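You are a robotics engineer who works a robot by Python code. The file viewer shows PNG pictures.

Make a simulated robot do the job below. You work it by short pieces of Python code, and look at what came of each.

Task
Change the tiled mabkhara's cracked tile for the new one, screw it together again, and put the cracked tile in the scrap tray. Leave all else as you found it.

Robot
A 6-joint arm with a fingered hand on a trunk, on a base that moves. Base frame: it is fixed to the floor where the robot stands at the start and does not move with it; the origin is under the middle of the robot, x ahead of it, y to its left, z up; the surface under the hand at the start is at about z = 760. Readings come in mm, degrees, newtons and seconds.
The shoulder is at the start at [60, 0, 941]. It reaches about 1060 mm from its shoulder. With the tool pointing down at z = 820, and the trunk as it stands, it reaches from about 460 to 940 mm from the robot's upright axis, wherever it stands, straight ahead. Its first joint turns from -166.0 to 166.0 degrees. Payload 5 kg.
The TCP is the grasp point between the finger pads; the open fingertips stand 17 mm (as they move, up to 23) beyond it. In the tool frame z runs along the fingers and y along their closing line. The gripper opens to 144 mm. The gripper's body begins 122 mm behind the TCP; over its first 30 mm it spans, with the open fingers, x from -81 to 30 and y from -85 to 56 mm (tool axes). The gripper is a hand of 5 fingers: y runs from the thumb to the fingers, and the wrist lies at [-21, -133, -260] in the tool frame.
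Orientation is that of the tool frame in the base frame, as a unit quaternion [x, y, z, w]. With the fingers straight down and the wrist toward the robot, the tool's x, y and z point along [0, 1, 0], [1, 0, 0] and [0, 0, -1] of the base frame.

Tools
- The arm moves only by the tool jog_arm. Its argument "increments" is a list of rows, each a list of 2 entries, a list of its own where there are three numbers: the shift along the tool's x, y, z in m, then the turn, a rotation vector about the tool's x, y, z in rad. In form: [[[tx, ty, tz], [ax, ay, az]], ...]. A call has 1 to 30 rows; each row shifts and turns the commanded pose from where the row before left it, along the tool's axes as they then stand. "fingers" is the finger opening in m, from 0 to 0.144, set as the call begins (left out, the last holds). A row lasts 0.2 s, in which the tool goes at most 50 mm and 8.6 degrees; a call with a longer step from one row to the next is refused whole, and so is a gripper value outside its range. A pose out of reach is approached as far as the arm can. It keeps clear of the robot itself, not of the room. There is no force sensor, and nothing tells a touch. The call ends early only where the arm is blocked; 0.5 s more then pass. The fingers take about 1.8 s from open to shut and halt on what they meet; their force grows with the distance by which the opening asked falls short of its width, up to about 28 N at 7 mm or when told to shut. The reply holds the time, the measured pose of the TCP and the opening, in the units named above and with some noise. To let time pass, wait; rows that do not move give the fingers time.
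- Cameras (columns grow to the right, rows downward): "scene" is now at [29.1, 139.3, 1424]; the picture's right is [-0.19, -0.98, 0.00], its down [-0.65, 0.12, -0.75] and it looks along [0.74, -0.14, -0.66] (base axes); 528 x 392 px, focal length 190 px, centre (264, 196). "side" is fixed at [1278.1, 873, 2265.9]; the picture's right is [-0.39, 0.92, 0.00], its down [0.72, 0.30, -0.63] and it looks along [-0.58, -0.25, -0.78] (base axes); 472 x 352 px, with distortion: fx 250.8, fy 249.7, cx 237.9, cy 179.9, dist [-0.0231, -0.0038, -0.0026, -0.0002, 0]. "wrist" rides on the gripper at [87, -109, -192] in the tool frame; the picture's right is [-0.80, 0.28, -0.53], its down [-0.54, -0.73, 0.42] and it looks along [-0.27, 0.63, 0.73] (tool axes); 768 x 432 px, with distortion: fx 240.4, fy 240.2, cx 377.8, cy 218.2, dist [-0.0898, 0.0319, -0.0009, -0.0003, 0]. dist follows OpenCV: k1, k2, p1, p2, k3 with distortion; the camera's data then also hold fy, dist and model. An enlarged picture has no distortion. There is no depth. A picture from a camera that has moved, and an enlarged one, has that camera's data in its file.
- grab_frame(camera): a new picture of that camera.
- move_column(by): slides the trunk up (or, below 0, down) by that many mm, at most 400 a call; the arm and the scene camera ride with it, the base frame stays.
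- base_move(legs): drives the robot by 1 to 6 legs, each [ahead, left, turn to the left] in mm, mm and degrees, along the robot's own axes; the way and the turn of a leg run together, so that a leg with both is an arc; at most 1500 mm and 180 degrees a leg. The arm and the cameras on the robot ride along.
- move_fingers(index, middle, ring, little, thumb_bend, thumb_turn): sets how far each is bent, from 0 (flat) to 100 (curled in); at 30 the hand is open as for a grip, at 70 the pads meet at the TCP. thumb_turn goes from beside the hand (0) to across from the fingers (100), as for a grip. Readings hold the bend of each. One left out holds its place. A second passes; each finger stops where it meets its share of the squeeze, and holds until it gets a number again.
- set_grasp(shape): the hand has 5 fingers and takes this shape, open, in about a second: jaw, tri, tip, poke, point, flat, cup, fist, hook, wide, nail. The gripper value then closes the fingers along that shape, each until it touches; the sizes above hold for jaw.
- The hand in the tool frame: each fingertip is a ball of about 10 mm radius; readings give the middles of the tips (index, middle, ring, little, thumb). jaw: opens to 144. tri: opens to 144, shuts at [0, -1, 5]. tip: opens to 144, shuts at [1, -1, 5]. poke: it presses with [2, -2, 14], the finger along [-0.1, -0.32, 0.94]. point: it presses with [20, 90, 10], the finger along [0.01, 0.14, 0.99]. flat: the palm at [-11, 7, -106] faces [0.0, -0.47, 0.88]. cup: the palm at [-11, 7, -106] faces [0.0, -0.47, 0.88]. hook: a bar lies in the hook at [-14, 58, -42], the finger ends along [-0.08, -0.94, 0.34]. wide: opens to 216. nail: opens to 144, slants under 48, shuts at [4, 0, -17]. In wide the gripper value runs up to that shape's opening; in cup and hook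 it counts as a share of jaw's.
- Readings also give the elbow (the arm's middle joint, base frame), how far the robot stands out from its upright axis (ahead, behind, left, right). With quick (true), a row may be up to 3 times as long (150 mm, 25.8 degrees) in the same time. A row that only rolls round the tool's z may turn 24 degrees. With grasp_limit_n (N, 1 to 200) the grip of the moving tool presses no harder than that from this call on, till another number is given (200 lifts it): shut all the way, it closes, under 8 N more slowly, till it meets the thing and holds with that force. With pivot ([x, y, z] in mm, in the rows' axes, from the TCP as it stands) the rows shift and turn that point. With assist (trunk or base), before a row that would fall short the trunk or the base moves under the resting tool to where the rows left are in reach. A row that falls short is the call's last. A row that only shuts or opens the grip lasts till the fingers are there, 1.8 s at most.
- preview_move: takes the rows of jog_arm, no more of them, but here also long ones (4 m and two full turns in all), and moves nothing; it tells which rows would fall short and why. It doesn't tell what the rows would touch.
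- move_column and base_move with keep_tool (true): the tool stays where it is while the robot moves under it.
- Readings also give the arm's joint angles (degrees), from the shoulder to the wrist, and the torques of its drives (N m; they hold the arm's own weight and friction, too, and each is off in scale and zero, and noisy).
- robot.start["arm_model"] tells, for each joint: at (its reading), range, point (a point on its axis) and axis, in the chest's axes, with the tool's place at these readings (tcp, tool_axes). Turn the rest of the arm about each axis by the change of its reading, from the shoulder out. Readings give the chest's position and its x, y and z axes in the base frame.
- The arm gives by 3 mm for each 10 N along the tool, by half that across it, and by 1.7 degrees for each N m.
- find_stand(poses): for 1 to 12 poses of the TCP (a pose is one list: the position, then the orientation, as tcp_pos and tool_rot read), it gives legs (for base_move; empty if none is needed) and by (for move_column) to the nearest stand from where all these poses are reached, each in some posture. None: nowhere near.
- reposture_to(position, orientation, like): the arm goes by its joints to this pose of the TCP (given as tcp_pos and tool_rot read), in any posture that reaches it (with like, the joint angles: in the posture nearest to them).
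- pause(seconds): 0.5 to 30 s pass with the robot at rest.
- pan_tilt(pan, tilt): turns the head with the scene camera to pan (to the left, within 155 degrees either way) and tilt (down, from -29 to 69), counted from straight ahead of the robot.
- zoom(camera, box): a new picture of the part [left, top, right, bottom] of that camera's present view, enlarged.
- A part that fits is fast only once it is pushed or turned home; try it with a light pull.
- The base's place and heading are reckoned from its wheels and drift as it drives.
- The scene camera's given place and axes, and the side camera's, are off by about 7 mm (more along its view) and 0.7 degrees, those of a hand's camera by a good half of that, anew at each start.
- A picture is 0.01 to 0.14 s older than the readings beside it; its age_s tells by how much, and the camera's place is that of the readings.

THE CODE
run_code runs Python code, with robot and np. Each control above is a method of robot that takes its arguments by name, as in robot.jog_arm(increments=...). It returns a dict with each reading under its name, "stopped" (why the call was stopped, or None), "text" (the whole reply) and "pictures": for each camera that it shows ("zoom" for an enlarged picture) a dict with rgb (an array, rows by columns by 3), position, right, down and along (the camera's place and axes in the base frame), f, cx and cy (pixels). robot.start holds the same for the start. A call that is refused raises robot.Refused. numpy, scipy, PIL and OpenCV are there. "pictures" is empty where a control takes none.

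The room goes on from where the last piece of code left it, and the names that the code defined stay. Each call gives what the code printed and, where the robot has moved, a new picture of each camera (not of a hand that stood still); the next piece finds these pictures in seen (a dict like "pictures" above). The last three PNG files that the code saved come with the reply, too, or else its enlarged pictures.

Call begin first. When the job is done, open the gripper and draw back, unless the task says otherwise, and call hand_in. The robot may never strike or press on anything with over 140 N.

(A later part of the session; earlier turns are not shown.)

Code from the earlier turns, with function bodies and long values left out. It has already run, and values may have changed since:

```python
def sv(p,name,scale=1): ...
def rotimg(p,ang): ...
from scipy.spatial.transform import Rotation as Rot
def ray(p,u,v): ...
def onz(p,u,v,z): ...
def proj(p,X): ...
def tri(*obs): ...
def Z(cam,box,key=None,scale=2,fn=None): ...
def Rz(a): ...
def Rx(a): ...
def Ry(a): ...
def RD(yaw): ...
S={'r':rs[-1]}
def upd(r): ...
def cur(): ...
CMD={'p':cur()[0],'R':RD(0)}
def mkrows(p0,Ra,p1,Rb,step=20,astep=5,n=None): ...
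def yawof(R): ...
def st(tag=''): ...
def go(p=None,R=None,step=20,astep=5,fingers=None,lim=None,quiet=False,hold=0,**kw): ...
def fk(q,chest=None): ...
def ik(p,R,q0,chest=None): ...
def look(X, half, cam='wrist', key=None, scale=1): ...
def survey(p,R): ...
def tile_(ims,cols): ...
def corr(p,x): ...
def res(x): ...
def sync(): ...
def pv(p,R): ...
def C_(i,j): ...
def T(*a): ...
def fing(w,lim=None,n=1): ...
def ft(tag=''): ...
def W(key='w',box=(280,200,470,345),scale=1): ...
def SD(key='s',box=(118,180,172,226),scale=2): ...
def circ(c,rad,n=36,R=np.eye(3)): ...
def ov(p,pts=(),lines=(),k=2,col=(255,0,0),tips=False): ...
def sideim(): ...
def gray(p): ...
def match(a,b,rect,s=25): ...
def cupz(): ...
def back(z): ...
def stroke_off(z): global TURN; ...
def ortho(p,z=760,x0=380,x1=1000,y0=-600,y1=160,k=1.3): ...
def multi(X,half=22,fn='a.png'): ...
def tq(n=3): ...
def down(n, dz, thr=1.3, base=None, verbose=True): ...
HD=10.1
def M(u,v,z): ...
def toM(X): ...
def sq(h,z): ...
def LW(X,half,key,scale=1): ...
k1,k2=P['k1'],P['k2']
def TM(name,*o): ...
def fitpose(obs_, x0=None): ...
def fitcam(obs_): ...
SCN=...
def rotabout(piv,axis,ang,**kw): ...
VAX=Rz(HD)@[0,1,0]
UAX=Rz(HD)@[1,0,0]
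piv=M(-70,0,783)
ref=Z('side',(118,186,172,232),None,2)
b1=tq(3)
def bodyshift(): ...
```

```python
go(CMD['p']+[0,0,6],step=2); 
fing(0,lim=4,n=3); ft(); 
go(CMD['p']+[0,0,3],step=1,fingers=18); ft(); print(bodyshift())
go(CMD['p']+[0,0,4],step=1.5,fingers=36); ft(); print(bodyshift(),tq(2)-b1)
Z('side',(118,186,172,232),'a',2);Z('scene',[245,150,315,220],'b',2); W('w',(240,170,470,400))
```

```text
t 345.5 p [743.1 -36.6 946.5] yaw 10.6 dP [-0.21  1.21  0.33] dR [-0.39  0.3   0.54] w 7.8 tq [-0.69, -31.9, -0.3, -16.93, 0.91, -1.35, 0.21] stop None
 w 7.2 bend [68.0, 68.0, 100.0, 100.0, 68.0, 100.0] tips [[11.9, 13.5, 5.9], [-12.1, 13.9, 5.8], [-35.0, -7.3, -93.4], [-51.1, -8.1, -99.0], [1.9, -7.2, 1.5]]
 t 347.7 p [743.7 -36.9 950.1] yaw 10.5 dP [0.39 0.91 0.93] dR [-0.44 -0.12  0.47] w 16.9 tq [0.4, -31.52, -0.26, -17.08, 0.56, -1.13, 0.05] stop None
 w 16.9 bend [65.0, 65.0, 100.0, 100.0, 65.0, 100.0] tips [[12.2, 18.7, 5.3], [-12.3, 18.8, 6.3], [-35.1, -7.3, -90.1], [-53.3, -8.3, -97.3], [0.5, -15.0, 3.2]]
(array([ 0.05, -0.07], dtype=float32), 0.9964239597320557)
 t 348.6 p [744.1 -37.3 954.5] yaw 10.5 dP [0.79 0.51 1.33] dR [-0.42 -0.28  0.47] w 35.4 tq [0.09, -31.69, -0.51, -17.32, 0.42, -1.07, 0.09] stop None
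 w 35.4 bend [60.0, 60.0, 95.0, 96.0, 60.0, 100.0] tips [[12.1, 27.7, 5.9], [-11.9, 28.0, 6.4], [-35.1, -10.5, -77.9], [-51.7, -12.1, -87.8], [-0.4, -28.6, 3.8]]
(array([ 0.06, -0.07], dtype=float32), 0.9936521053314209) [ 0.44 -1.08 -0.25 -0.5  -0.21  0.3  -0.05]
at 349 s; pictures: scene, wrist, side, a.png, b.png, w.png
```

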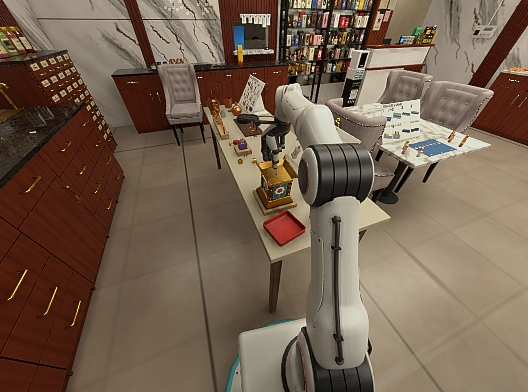

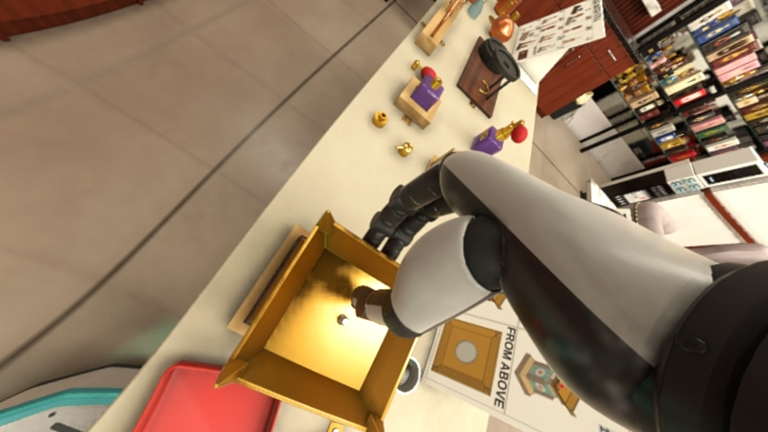

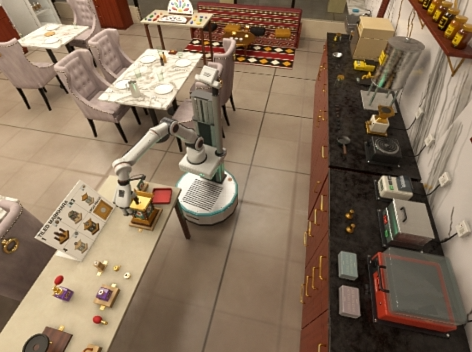

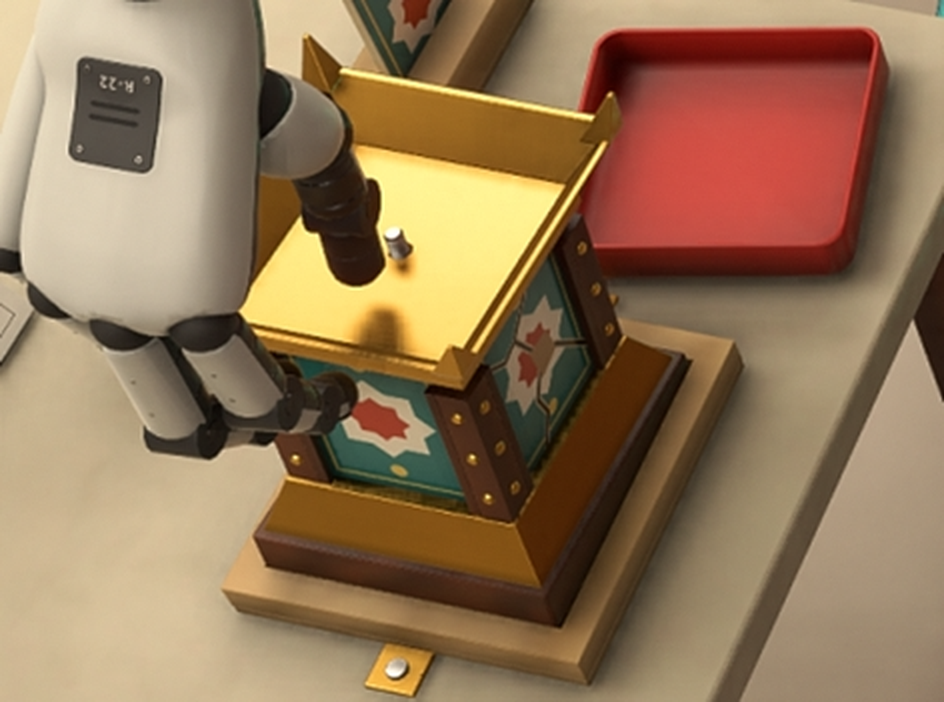

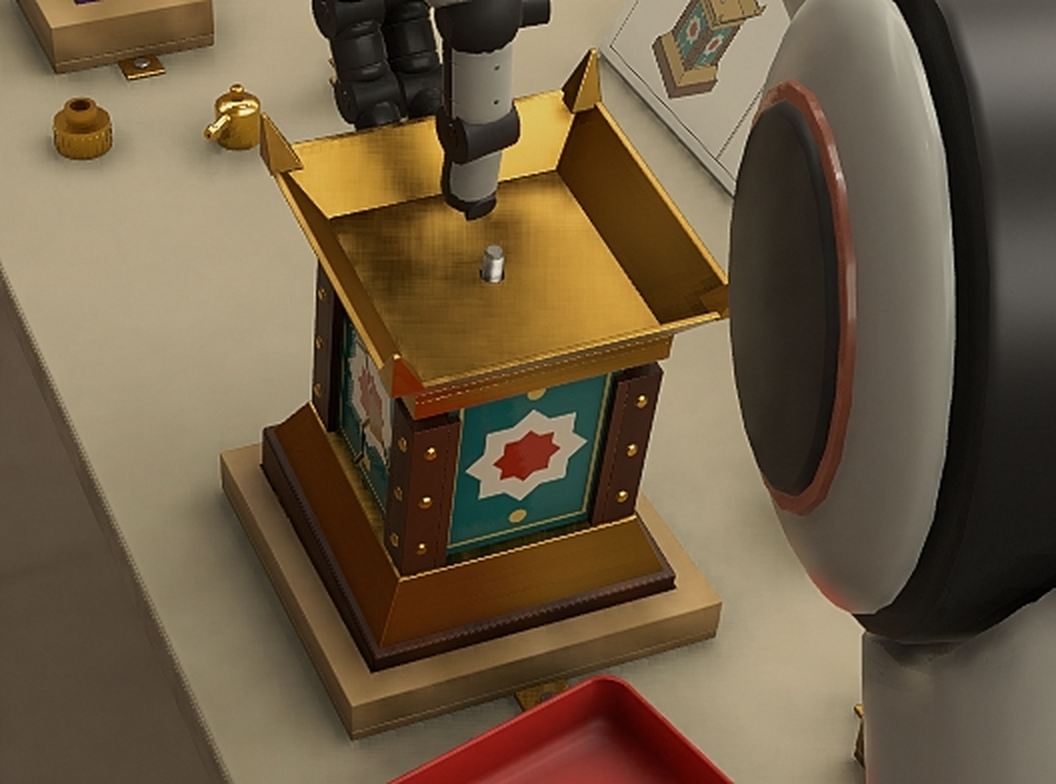

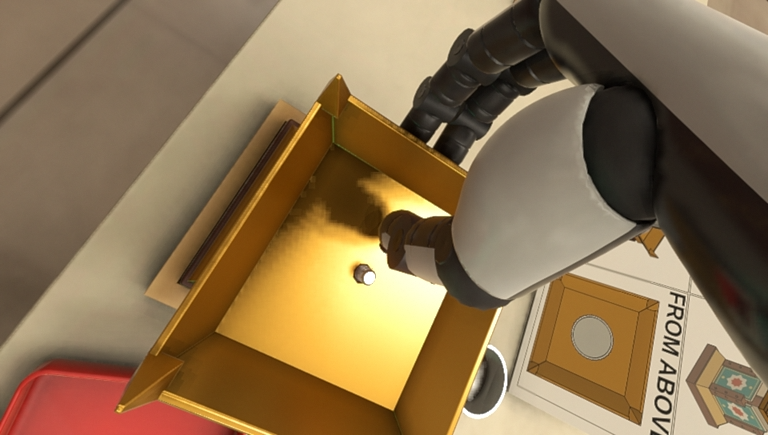

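```python
go(CMD['p']+7*UAX+[0,0,5],step=3,quiet=True)
go(CMD['p']+5*UAX+[0,0,70],step=8); print(bodyshift())
go(M(-20,60,1040),RD(-35)); go(M(-40,150,1020),RD(-80)); go(M(-40,160,900),RD(-80),step=12); upd(robot.pause(seconds=0.5))
LW(M(0,70,800),130,'f1',2); LW(M(70,70,783),40,'f2',1); LW(M(-70,70,783),40,'f3',1)
```

```text
t 352.3 p [ 754.3  -34.6 1028.4] yaw 10.5 dP [-0.83  1.11  0.23] dR [-0.44 -0.12  0.47] w 35.4 tq [0.57, -32.9, 0.02, -16.79, 0.51, -1.01, 0.07] stop None
(array([ 0.16, -0.56], dtype=float32), 0.9729578495025635)
 t 355.1 p [ 677.4   11.8 1041.2] yaw -34.7 dP [-0.39  0.34  1.2 ] dR [-0.15  0.05  0.28] w 35.4 tq [0.62, -24.15, -0.09, -17.07, -1.68, -1.85, 0.06] stop None
 t 357.4 p [ 641.7   97.2 1020.8] yaw -79.7 dP [-0.61  0.64  0.8 ] dR [-0.32 -0.26  0.33] w 35.4 tq [0.37, -27.01, -0.51, -15.14, -2.45, -0.96, 0.13] stop None
 t 360.6 p [639.1 105.5 900.1] yaw -79.6 dP [-1.46 -0.91  0.1 ] dR [-0.34 -0.03  0.44] w 35.4 tq [0.43, -27.77, -0.44, -14.91, -2.31, -0.51, 0.06] stop None
at 361 s; pictures: scene, wrist, side, f1.png, f2.png, f3.png
```

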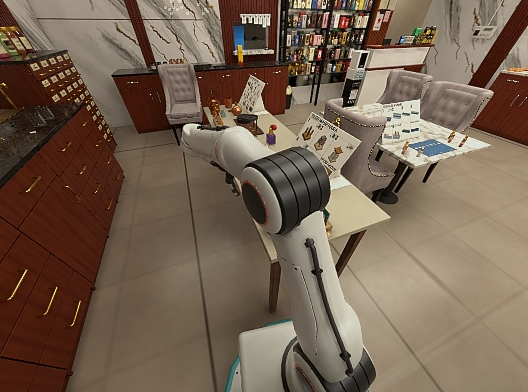

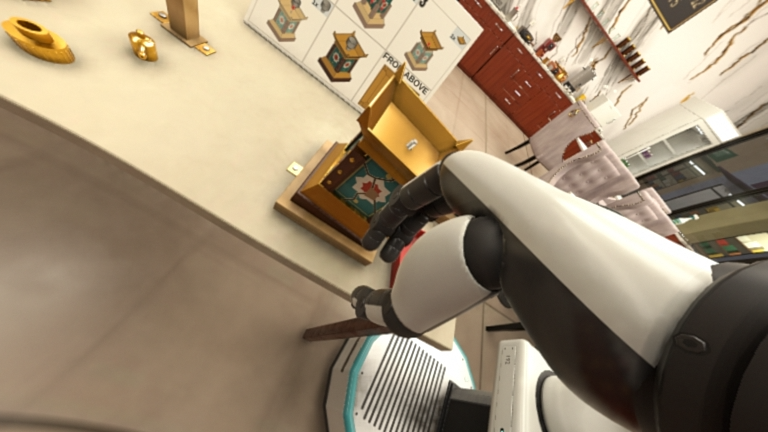

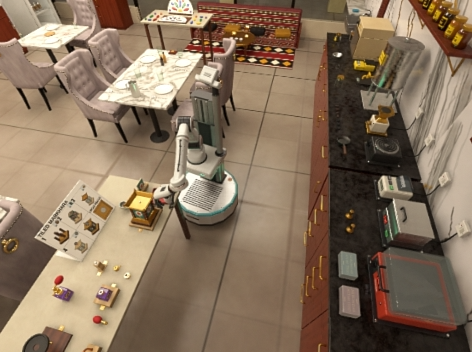

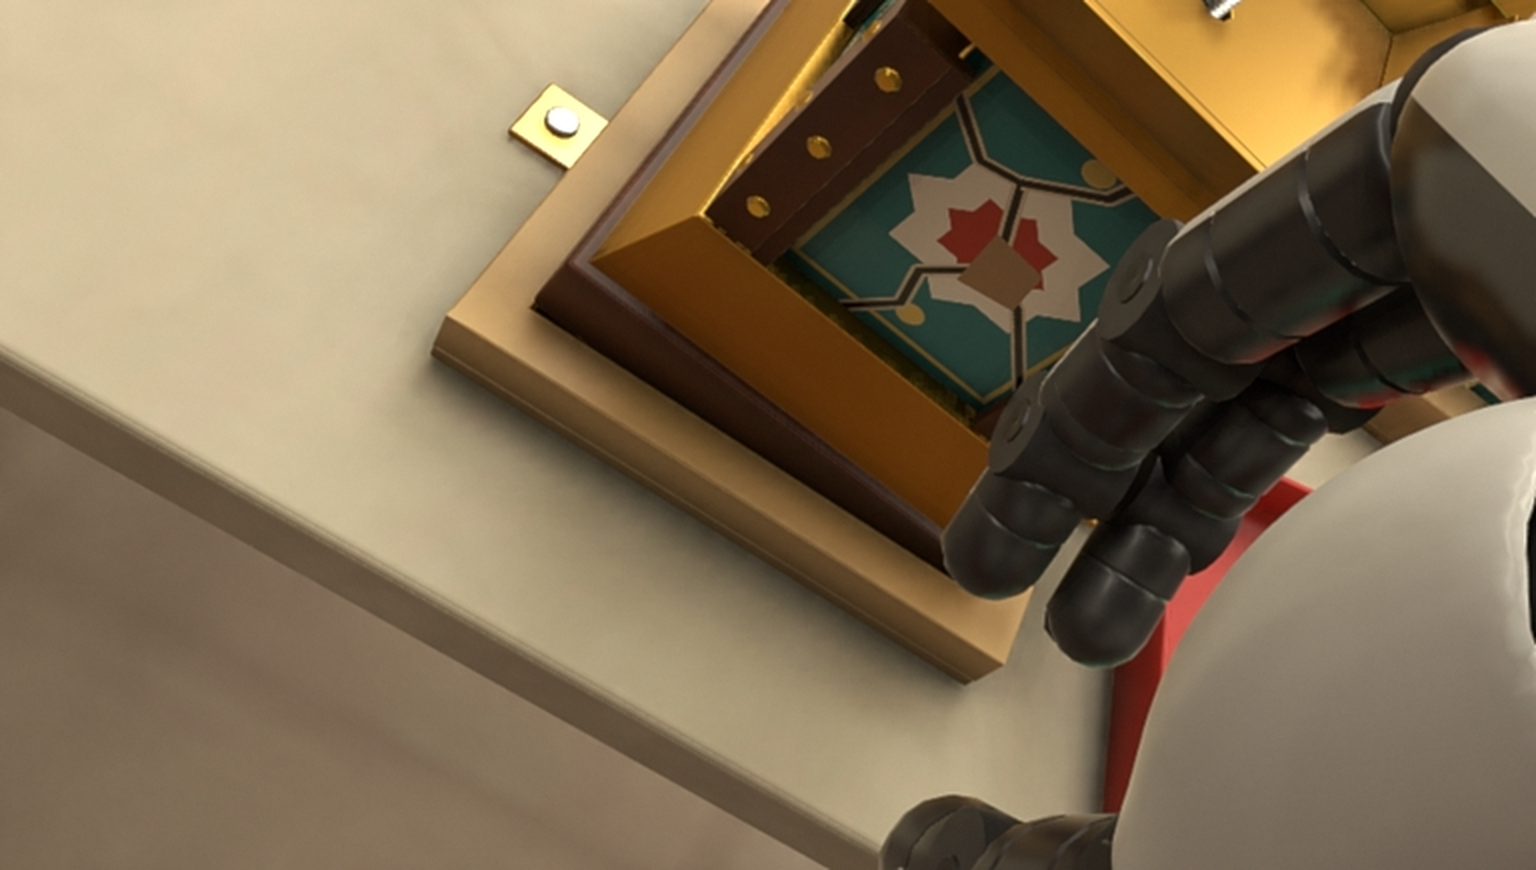

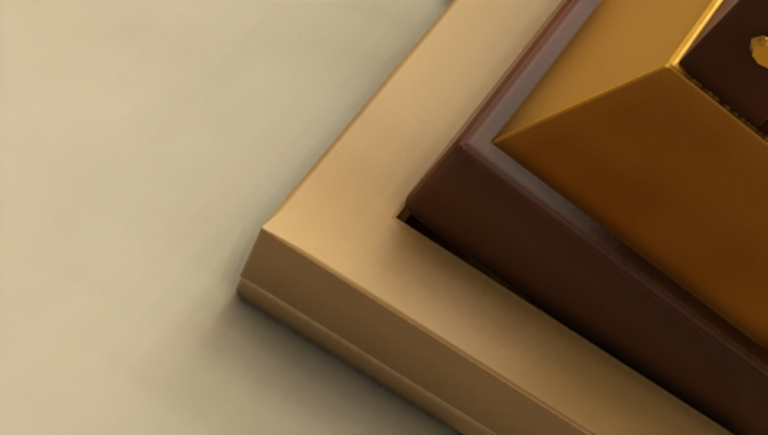

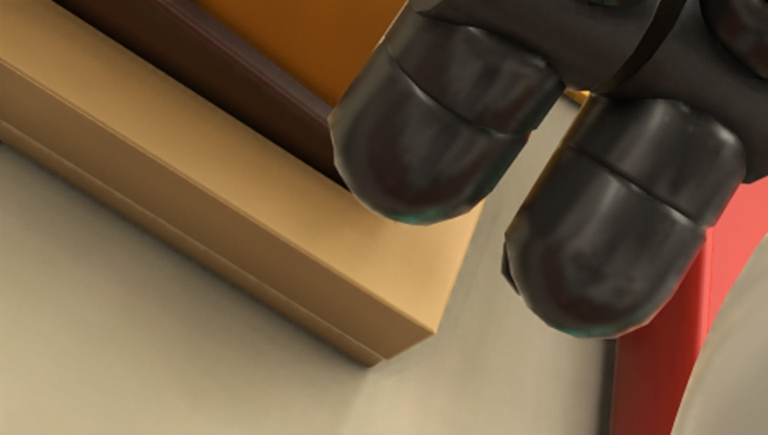

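```python
go(M(-150,160,900),RD(-80),step=15); upd(robot.pause(seconds=0.5))
LW(M(-70,70,783),32,'f3',2); LW(M(0,70,800),130,'f1',2); LW(M(70,70,783),32,'f2',1)
```

```text
t 363.2 p [531.2  85.1 900.7] yaw -79.6 dP [-1.07 -2.02  0.7 ] dR [-0.32 -0.26  0.44] w 35.4 tq [0.43, -19.91, -0.35, -14.54, -2.42, -0.09, 0.12] stop None
at 364 s; pictures: scene, wrist, side, f3.png, f1.png, f2.png
```

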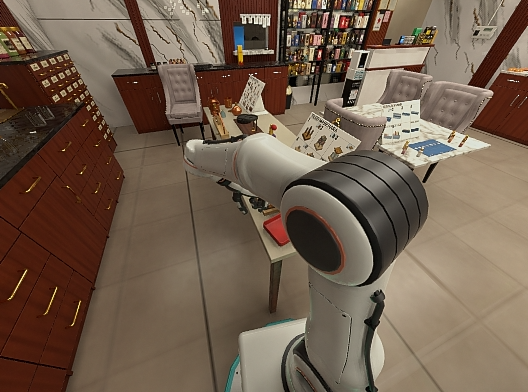

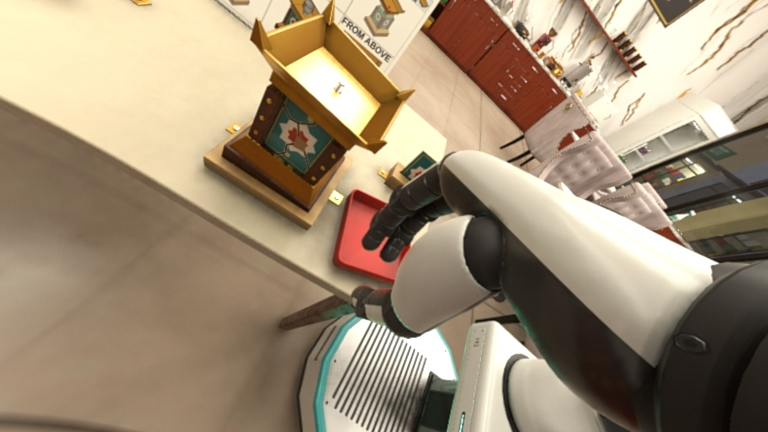

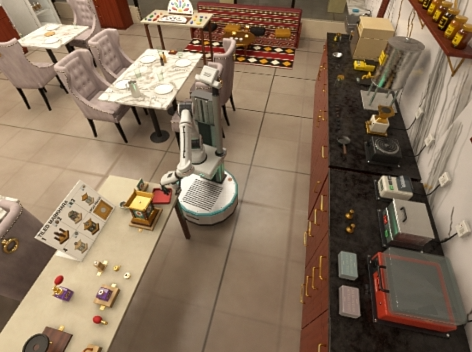

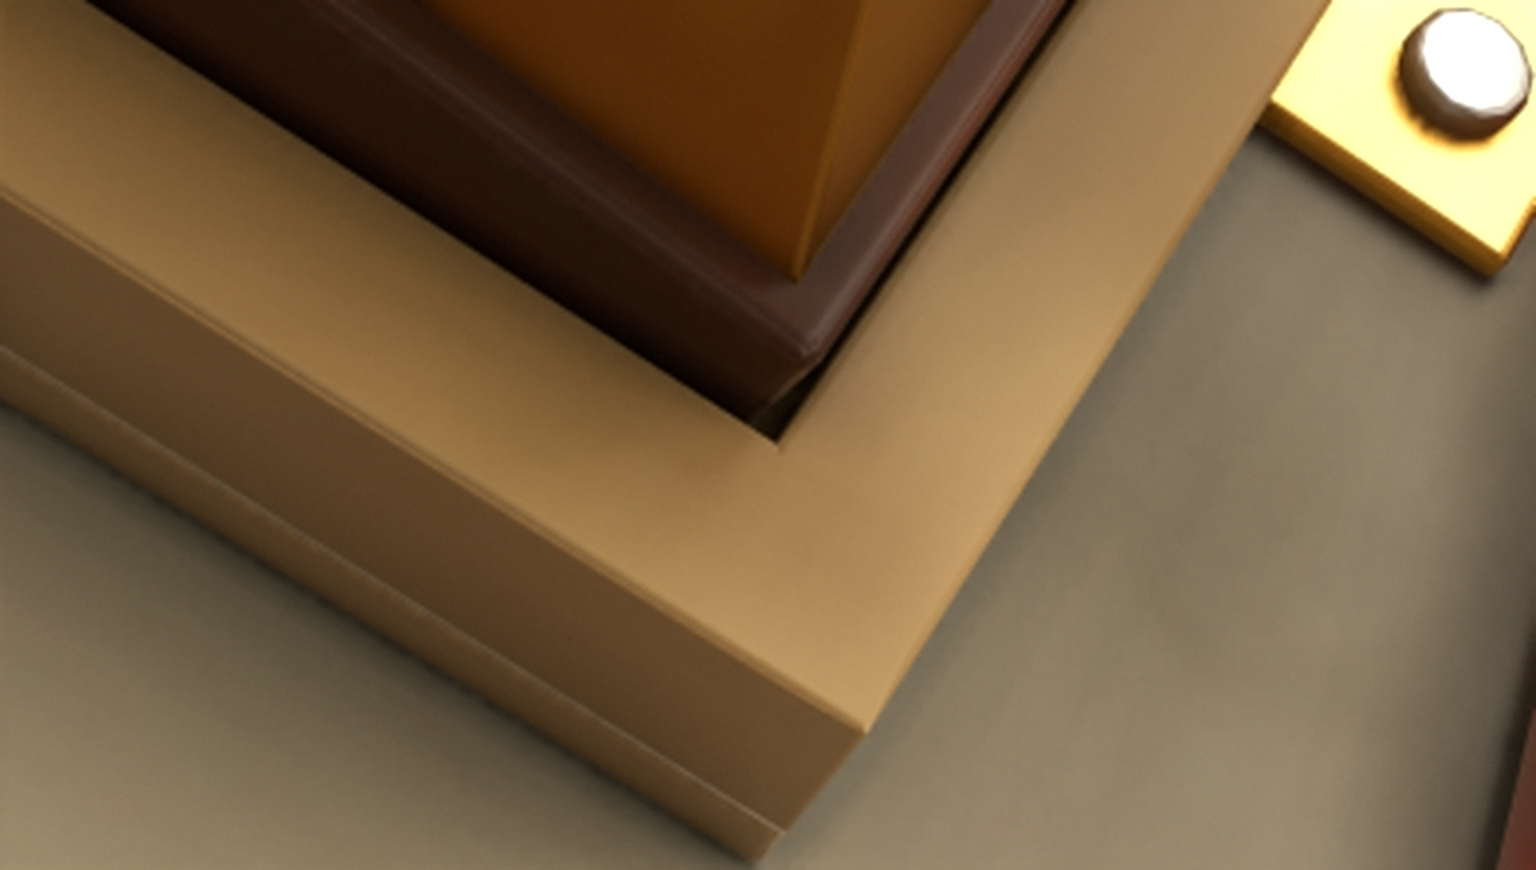

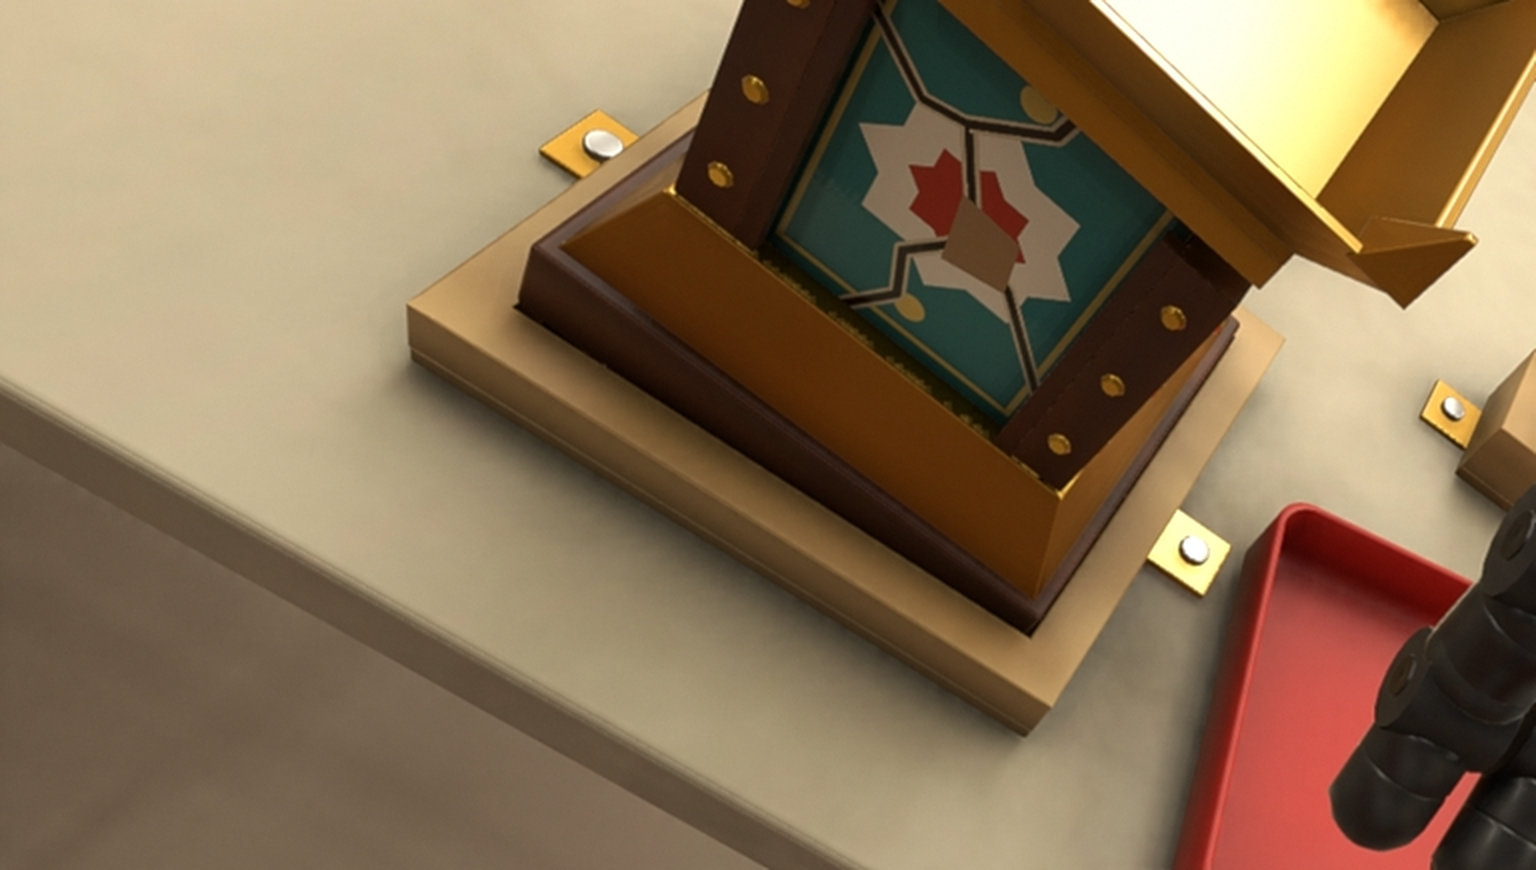

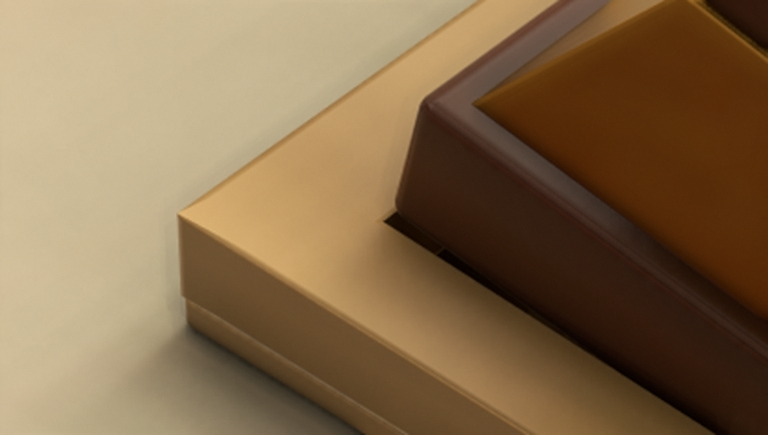

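```python
go(M(-150,160,1060),RD(-80),step=20,quiet=True); go([560,-60,1100],RD(-20),quiet=True); go([560,-150,1150],RD(70))
ims=[];PR={}
for w_ in (140,125,105):
    fing(w_,lim=20); upd(robot.pause(seconds=0.5)); ft()
    q=corr(look(cur()[0]+[0,0,45],52,'scene'),SCN); q['tips']=np.array(S['r']['fingertips']); PR[w_]=q
    p,R=cur()
    L=[np.array([p+R@[0,y,-120],p+R@[0,y,20]]) for y in (-91,-71,-53,53,71,91)]+[np.array([p+R@[0,-100,z],p+R@[0,100,z]]) for z in (0,-20,-40,-60)]
    sv(ov(q,lines=L,k=2,tips=True),'h%d.png'%w_)
```

```text
t 374.4 p [ 560.  -149.7 1151.7] yaw 70.1 dP [0.  0.3 1.7] dR [-0.09  0.13  0.08] w 35.4 tq [0.34, -26.8, -0.6, -13.35, 2.29, 1.67, 0.14] stop None
 w 136.1 bend [31.0, 31.0, 95.0, 96.0, 31.0, 98.0] tips [[12.5, 79.9, 5.2], [-12.0, 79.4, 5.2], [-35.1, -10.5, -77.9], [-51.7, -12.1, -87.8], [0.0, -80.6, 3.0]]
 w 126.1 bend [35.0, 35.0, 95.0, 96.0, 35.0, 98.0] tips [[12.3, 72.1, 6.1], [-11.4, 71.4, 5.9], [-35.1, -9.8, -78.8], [-51.7, -12.1, -87.8], [0.7, -73.4, 5.7]]
 w 104.3 bend [41.0, 41.0, 95.0, 96.0, 41.0, 99.0] tips [[11.6, 61.6, 5.8], [-13.0, 62.6, 6.4], [-35.2, -9.3, -78.0], [-51.7, -12.1, -87.8], [-0.2, -64.0, 4.1]]
at 380 s; pictures: scene, wrist, side, h140.png, h125.png, h105.png
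```

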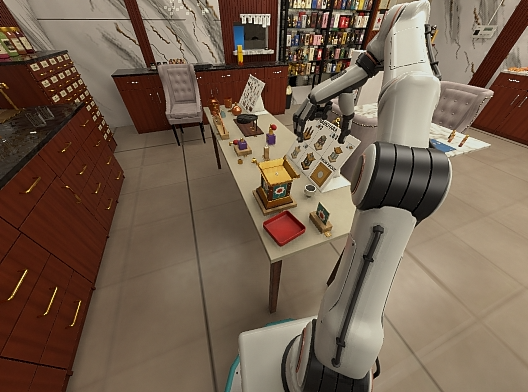

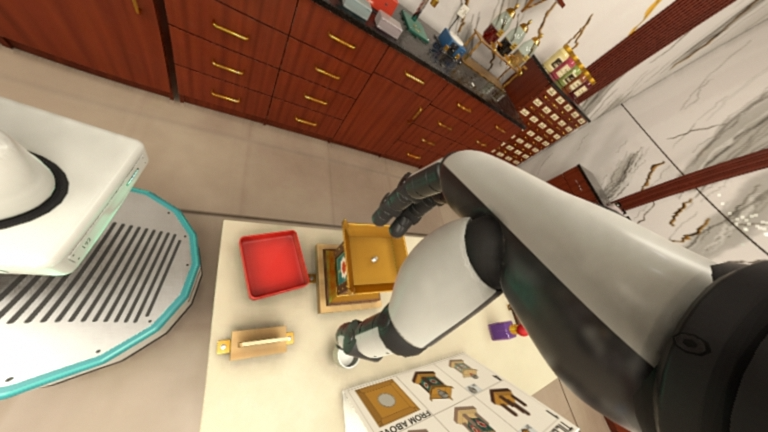

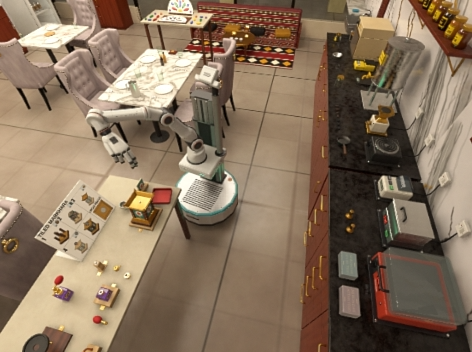

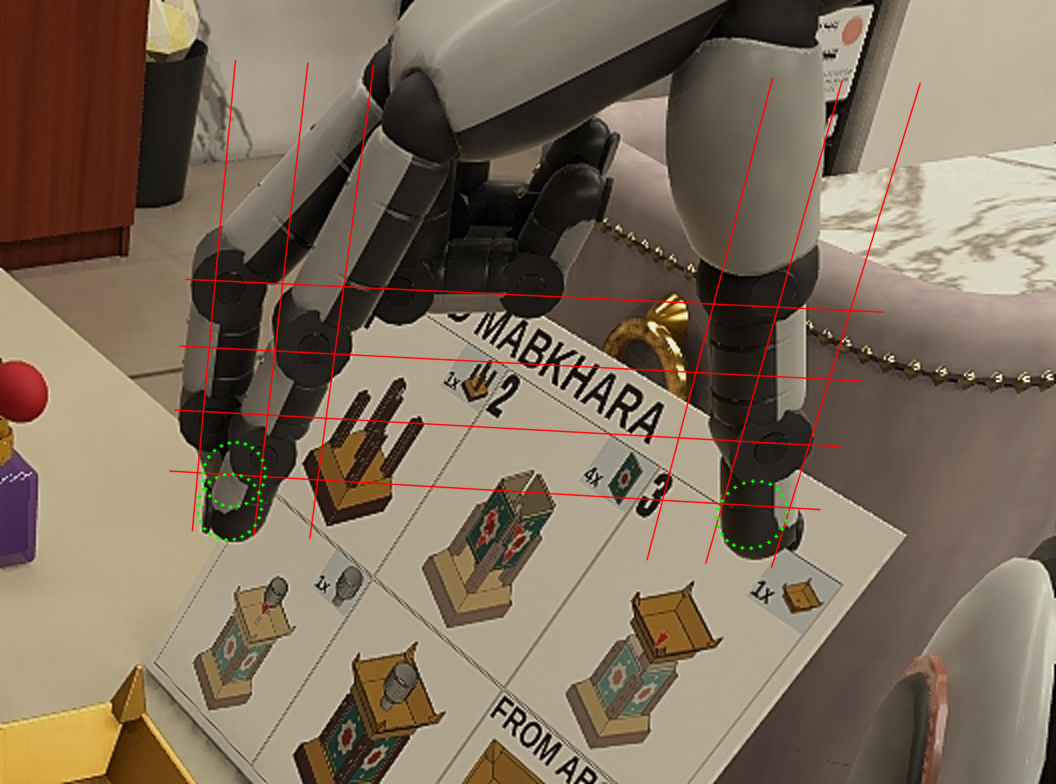

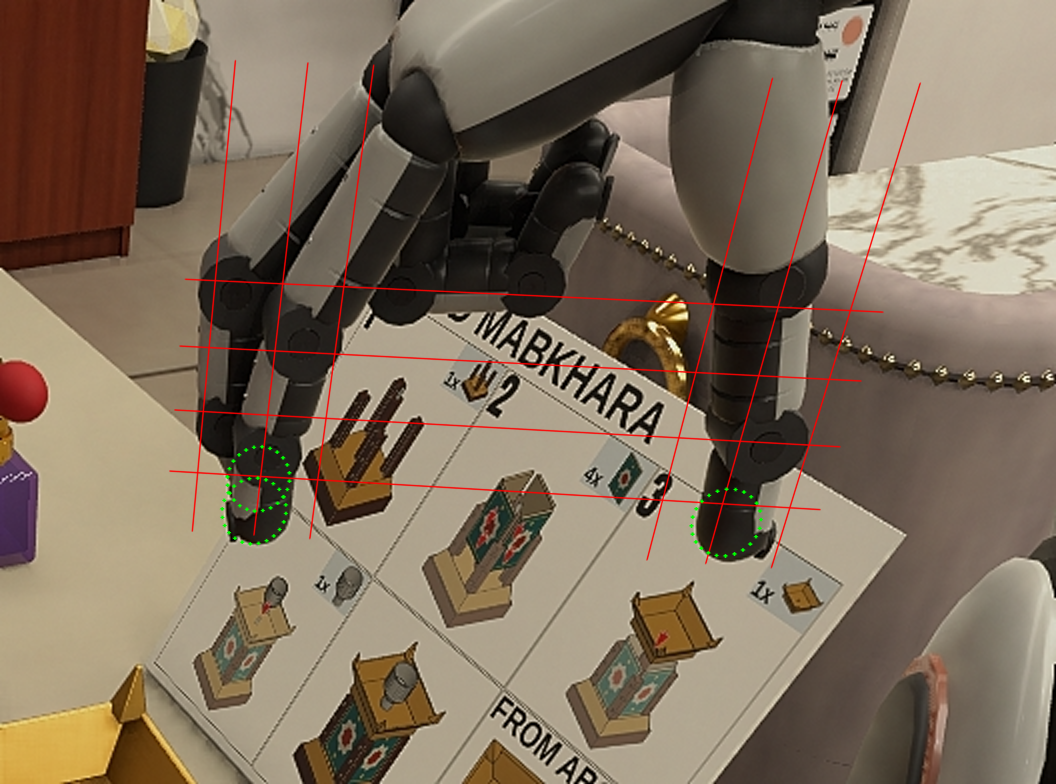

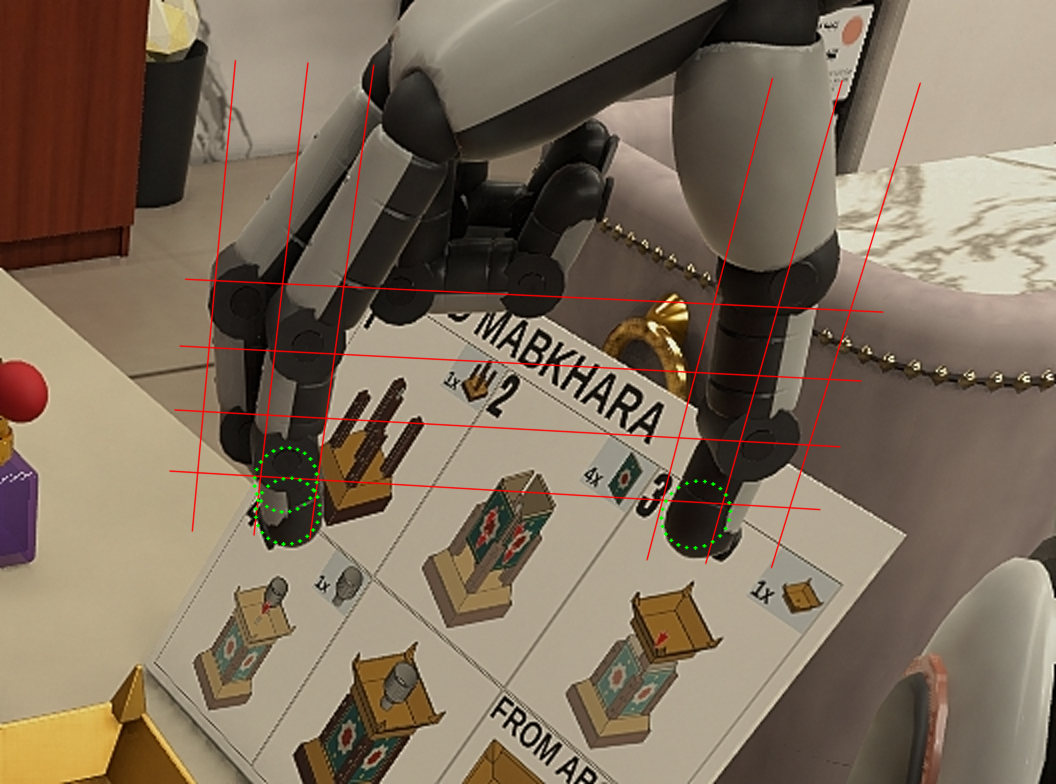

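```python
TM('tile dot',(k1,711,746),(k2,545,660))
TM('plinth top NL',(k1,551,711),(k2,343,598))
TM('post inner bottom',(k1,611,735),(k2,410,628))
upd(robot.set_grasp(shape='poke')); upd(robot.pause(seconds=0.5)); ft()
q=corr(look(cur()[0]+[0,0,55],52,'scene'),SCN); q['tips']=np.array(S['r']['fingertips']);p,R=cur()
L=[np.array([p+R@[0,y,-120],p+R@[0,y,20]]) for y in (-60,-30,0,30,60)]+[np.array([p+R@[0,-100,z],p+R@[0,100,z]]) for z in (0,-20,-40,-60)]
sv(ov(q,lines=L,k=2,tips=True),'a.png'); W('w',(260,130,560,360))
def RA(ax,a): return Rot.from_rotvec(np.radians(a)*np.array(ax,float)).as_matrix()
for tilt in (60,75,90):
  for sw in (0,-15,-30):
    Rr=Rz(sw)@RA(UAX,-tilt)@RD(HD); q_=np.array([-5,10,0,90,-30,50,10.])
    for f in np.linspace(0,1,8): q_,e=ik(M(47,10,852),Rz(sw*f)@RA(UAX,-tilt*f)@RD(HD),q_)
    print(tilt,sw,q_.round(0),round(e,1))
```

```text
tile dot [-46.52   0.57 830.1 ] [0.4, 0.4]
plinth top NL [-52.12  52.96 815.7 ] [0.5, 0.5]
post inner bottom [-50.77  33.73 815.5 ] [0.1, 0.1]
 w 0.1 bend [71.0, 93.0, 95.0, 96.0, 100.0, 100.0] tips [[3.2, 0.8, 3.7], [-12.7, -5.1, -67.6], [-35.3, -9.6, -78.6], [-53.1, -12.3, -87.6], [9.4, -3.8, -57.4]]
60 0 [ -17.   29.    0.  100. -107.   58.   36.] 0.0
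60 -15 [-19.  38.   0.  86. -99.  75.  25.] 0.0
60 -30 [-19.  49.   0.  67. -97.  94.  14.] 0.0
75 0 [ -20.   36.    0.  100. -122.   73.   34.] 0.0
75 -15 [ -22.   45.    0.   83. -113.   88.   20.] 0.0
75 -30 [ -21.   57.    0.   61. -111.  105.    4.] 0.0
90 0 [ -22.   43.    0.   98. -136.   89.   28.] 0.0
90 -15 [ -23.   53.    0.   80. -127.  100.   12.] 0.0
90 -30 [ -22.   65.    0.   57. -126.  115.   -7.] 0.0
at 382 s; pictures: scene, wrist, side, a.png, w.png
```

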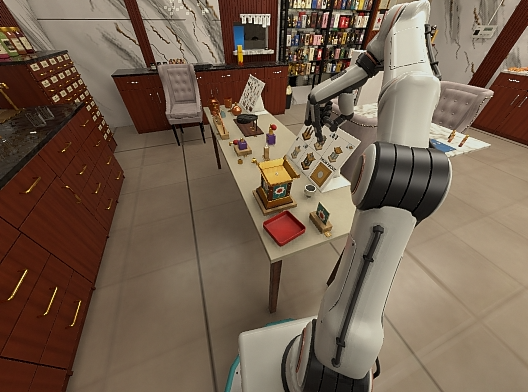

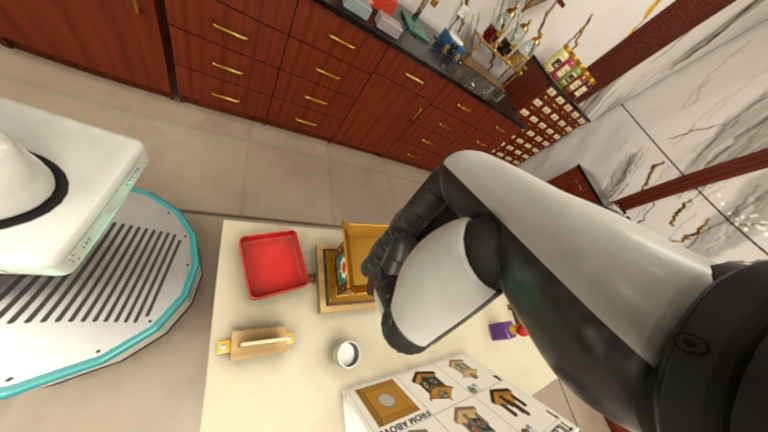

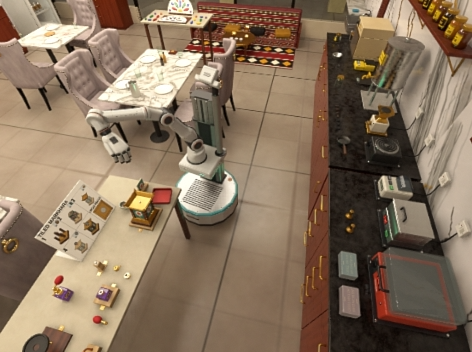

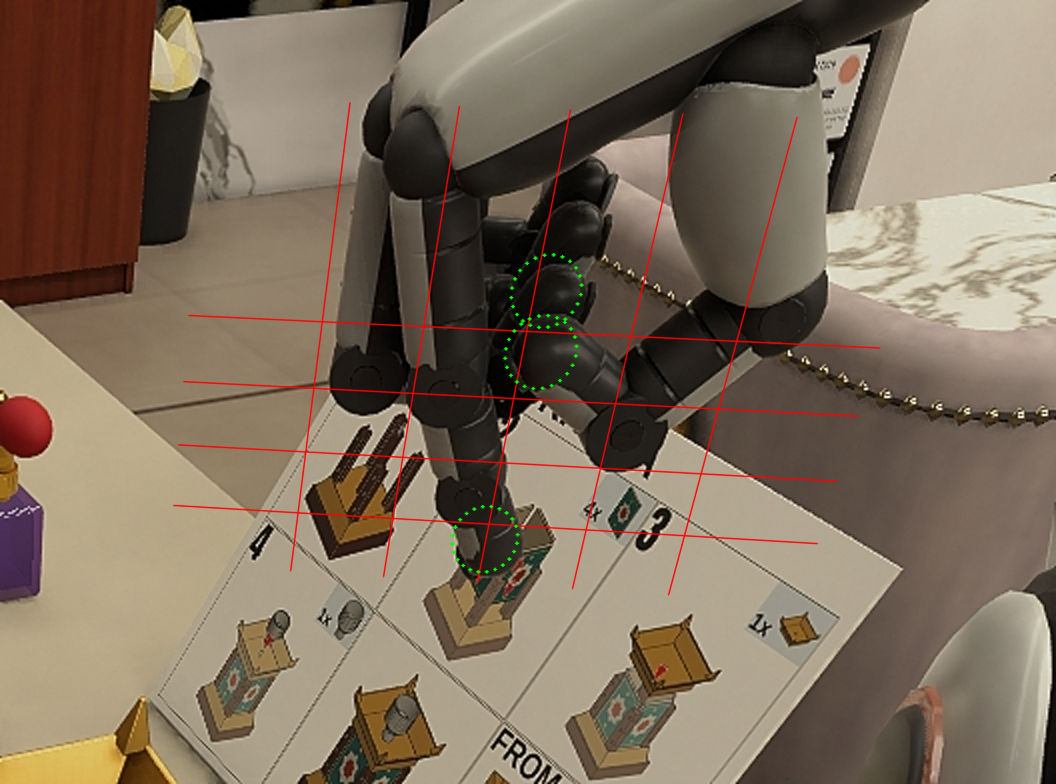

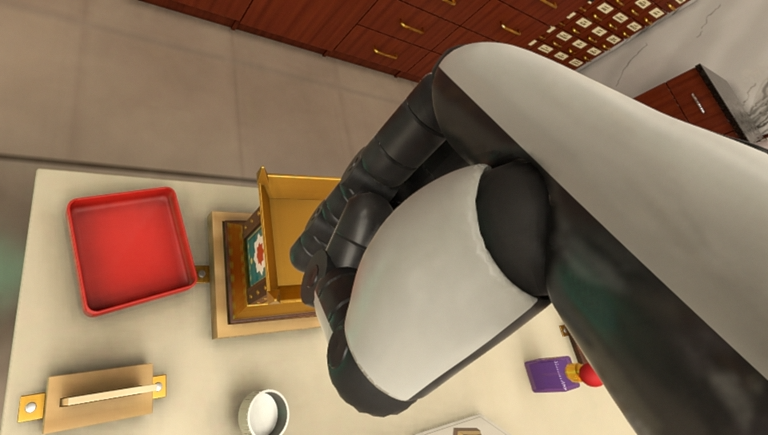

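```python
upd(robot.set_grasp(shape='tip')); fing(80,lim=20); upd(robot.pause(seconds=0.5))
upd(robot.move_fingers(thumb_bend=24)); ft()
IDX=np.array(S['r']['fingertips'][0])
RP=Rz(-30)@RA(UAX,-80)@RD(HD)
go([580,-40,1120],RD(10),quiet=True)
go(M(-20,150,1080),Rz(-15)@RA(UAX,-25)@RD(HD),quiet=True)
tgt=M(70,130,960)-RP@IDX
print(pv(tgt,RP)); print(pv(M(65,12,852)-RP@IDX,RP))
go(tgt,RP)
print(S['r']['joint angles'],S['r']['elbow'])
```

```text
w 121.4 bend [47.0, 93.0, 95.0, 96.0, 29.0, 100.0] tips [[-0.4, 50.1, 5.8], [-12.7, -5.1, -67.6], [-34.5, -9.9, -78.3], [-51.6, -12.2, -87.4], [-6.7, -85.8, 0.9]]
every row is in reach
fingertips at the last pose, as now bent (base frame): [[754.0, 97.0, 960.0], [726.0, 181.0, 985.0], [723.0, 190.0, 1009.0], [724.0, 197.0, 1028.0], [625.0, 148.0, 967.0]]
every row is in reach
fingertips at the last pose, as now bent (base frame): [[770.0, -20.0, 853.0], [742.0, 64.0, 877.0], [739.0, 72.0, 902.0], [740.0, 79.0, 920.0], [641.0, 31.0, 860.0]]
 t 395.3 p [708.1 117.7 960.7] yaw -19.6 dP [-0.88 -0.95  0.09] dR [0.08 0.02 0.31] w 124.6 tq [0.39, -38.33, -0.43, -14.02, -3.53, -1.5, 0.3] stop None
[-33.4, 57.6, 0.0, 47.2, -124.3, 129.0, -22.8] [324.9, 174.8, 1097.8]
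at 395 s; pictures: scene, wrist, side
```

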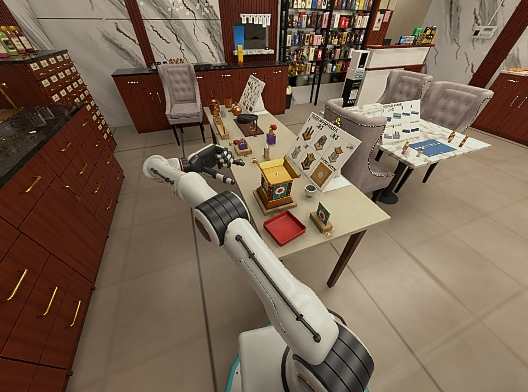

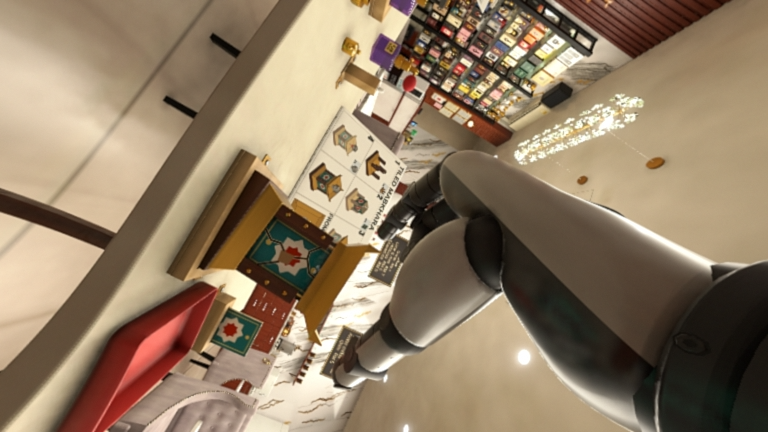

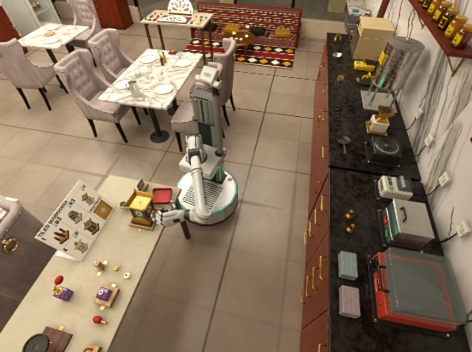

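```python
def tipto(u,v,z,**kw): return go(M(u,v,z)-CMD['R']@IDX,**kw)
tipto(70,130,853,step=15); print(S['r']['joint angles'],S['r']['elbow'])
tipto(70,60,853,step=10); b1=tq(2); sv(Z('side',(118,186,190,240),None,2),'c.png')
tipto(68,14,853,step=6); print(tq(2)-b1, bodyshift())
Z('side',(118,186,190,240),'a',2); LW(M(20,40,850),140,'b',2)
```

```text
t 397.3 p [709.1 118.8 853.2] yaw -19.6 dP [ 0.12  0.15 -0.41] dR [-0.27  0.09  0.32] w 124.6 tq [0.23, -39.67, -0.64, -13.99, -3.36, -0.97, 0.32] stop None
[-33.4, 65.0, 0.0, 49.5, -120.6, 125.7, -11.5] [339.6, 187.4, 1053.2]
 t 399.1 p [722.4  49.7 854.3] yaw -19.6 dP [ 1.15 -0.04  0.69] dR [-0.15  0.06  0.3 ] w 124.6 tq [0.48, -37.78, -0.14, -13.55, -3.31, -0.43, 0.35] stop None
 t 401.6 p [727.5   4.7 853.9] yaw -19.7 dP [0.15 0.6  0.29] dR [-0.26  0.09  0.19] w 124.6 tq [0.64, -37.26, -0.39, -14.11, -3.32, -0.2, 0.32] stop None
[ 0.16  0.54 -0.38 -0.39  0.04  0.21 -0.  ] (array([ -5.32, -38.96], dtype=float32), 0.42695000767707825)
at 402 s; pictures: scene, wrist, side, c.png, a.png, b.png
```

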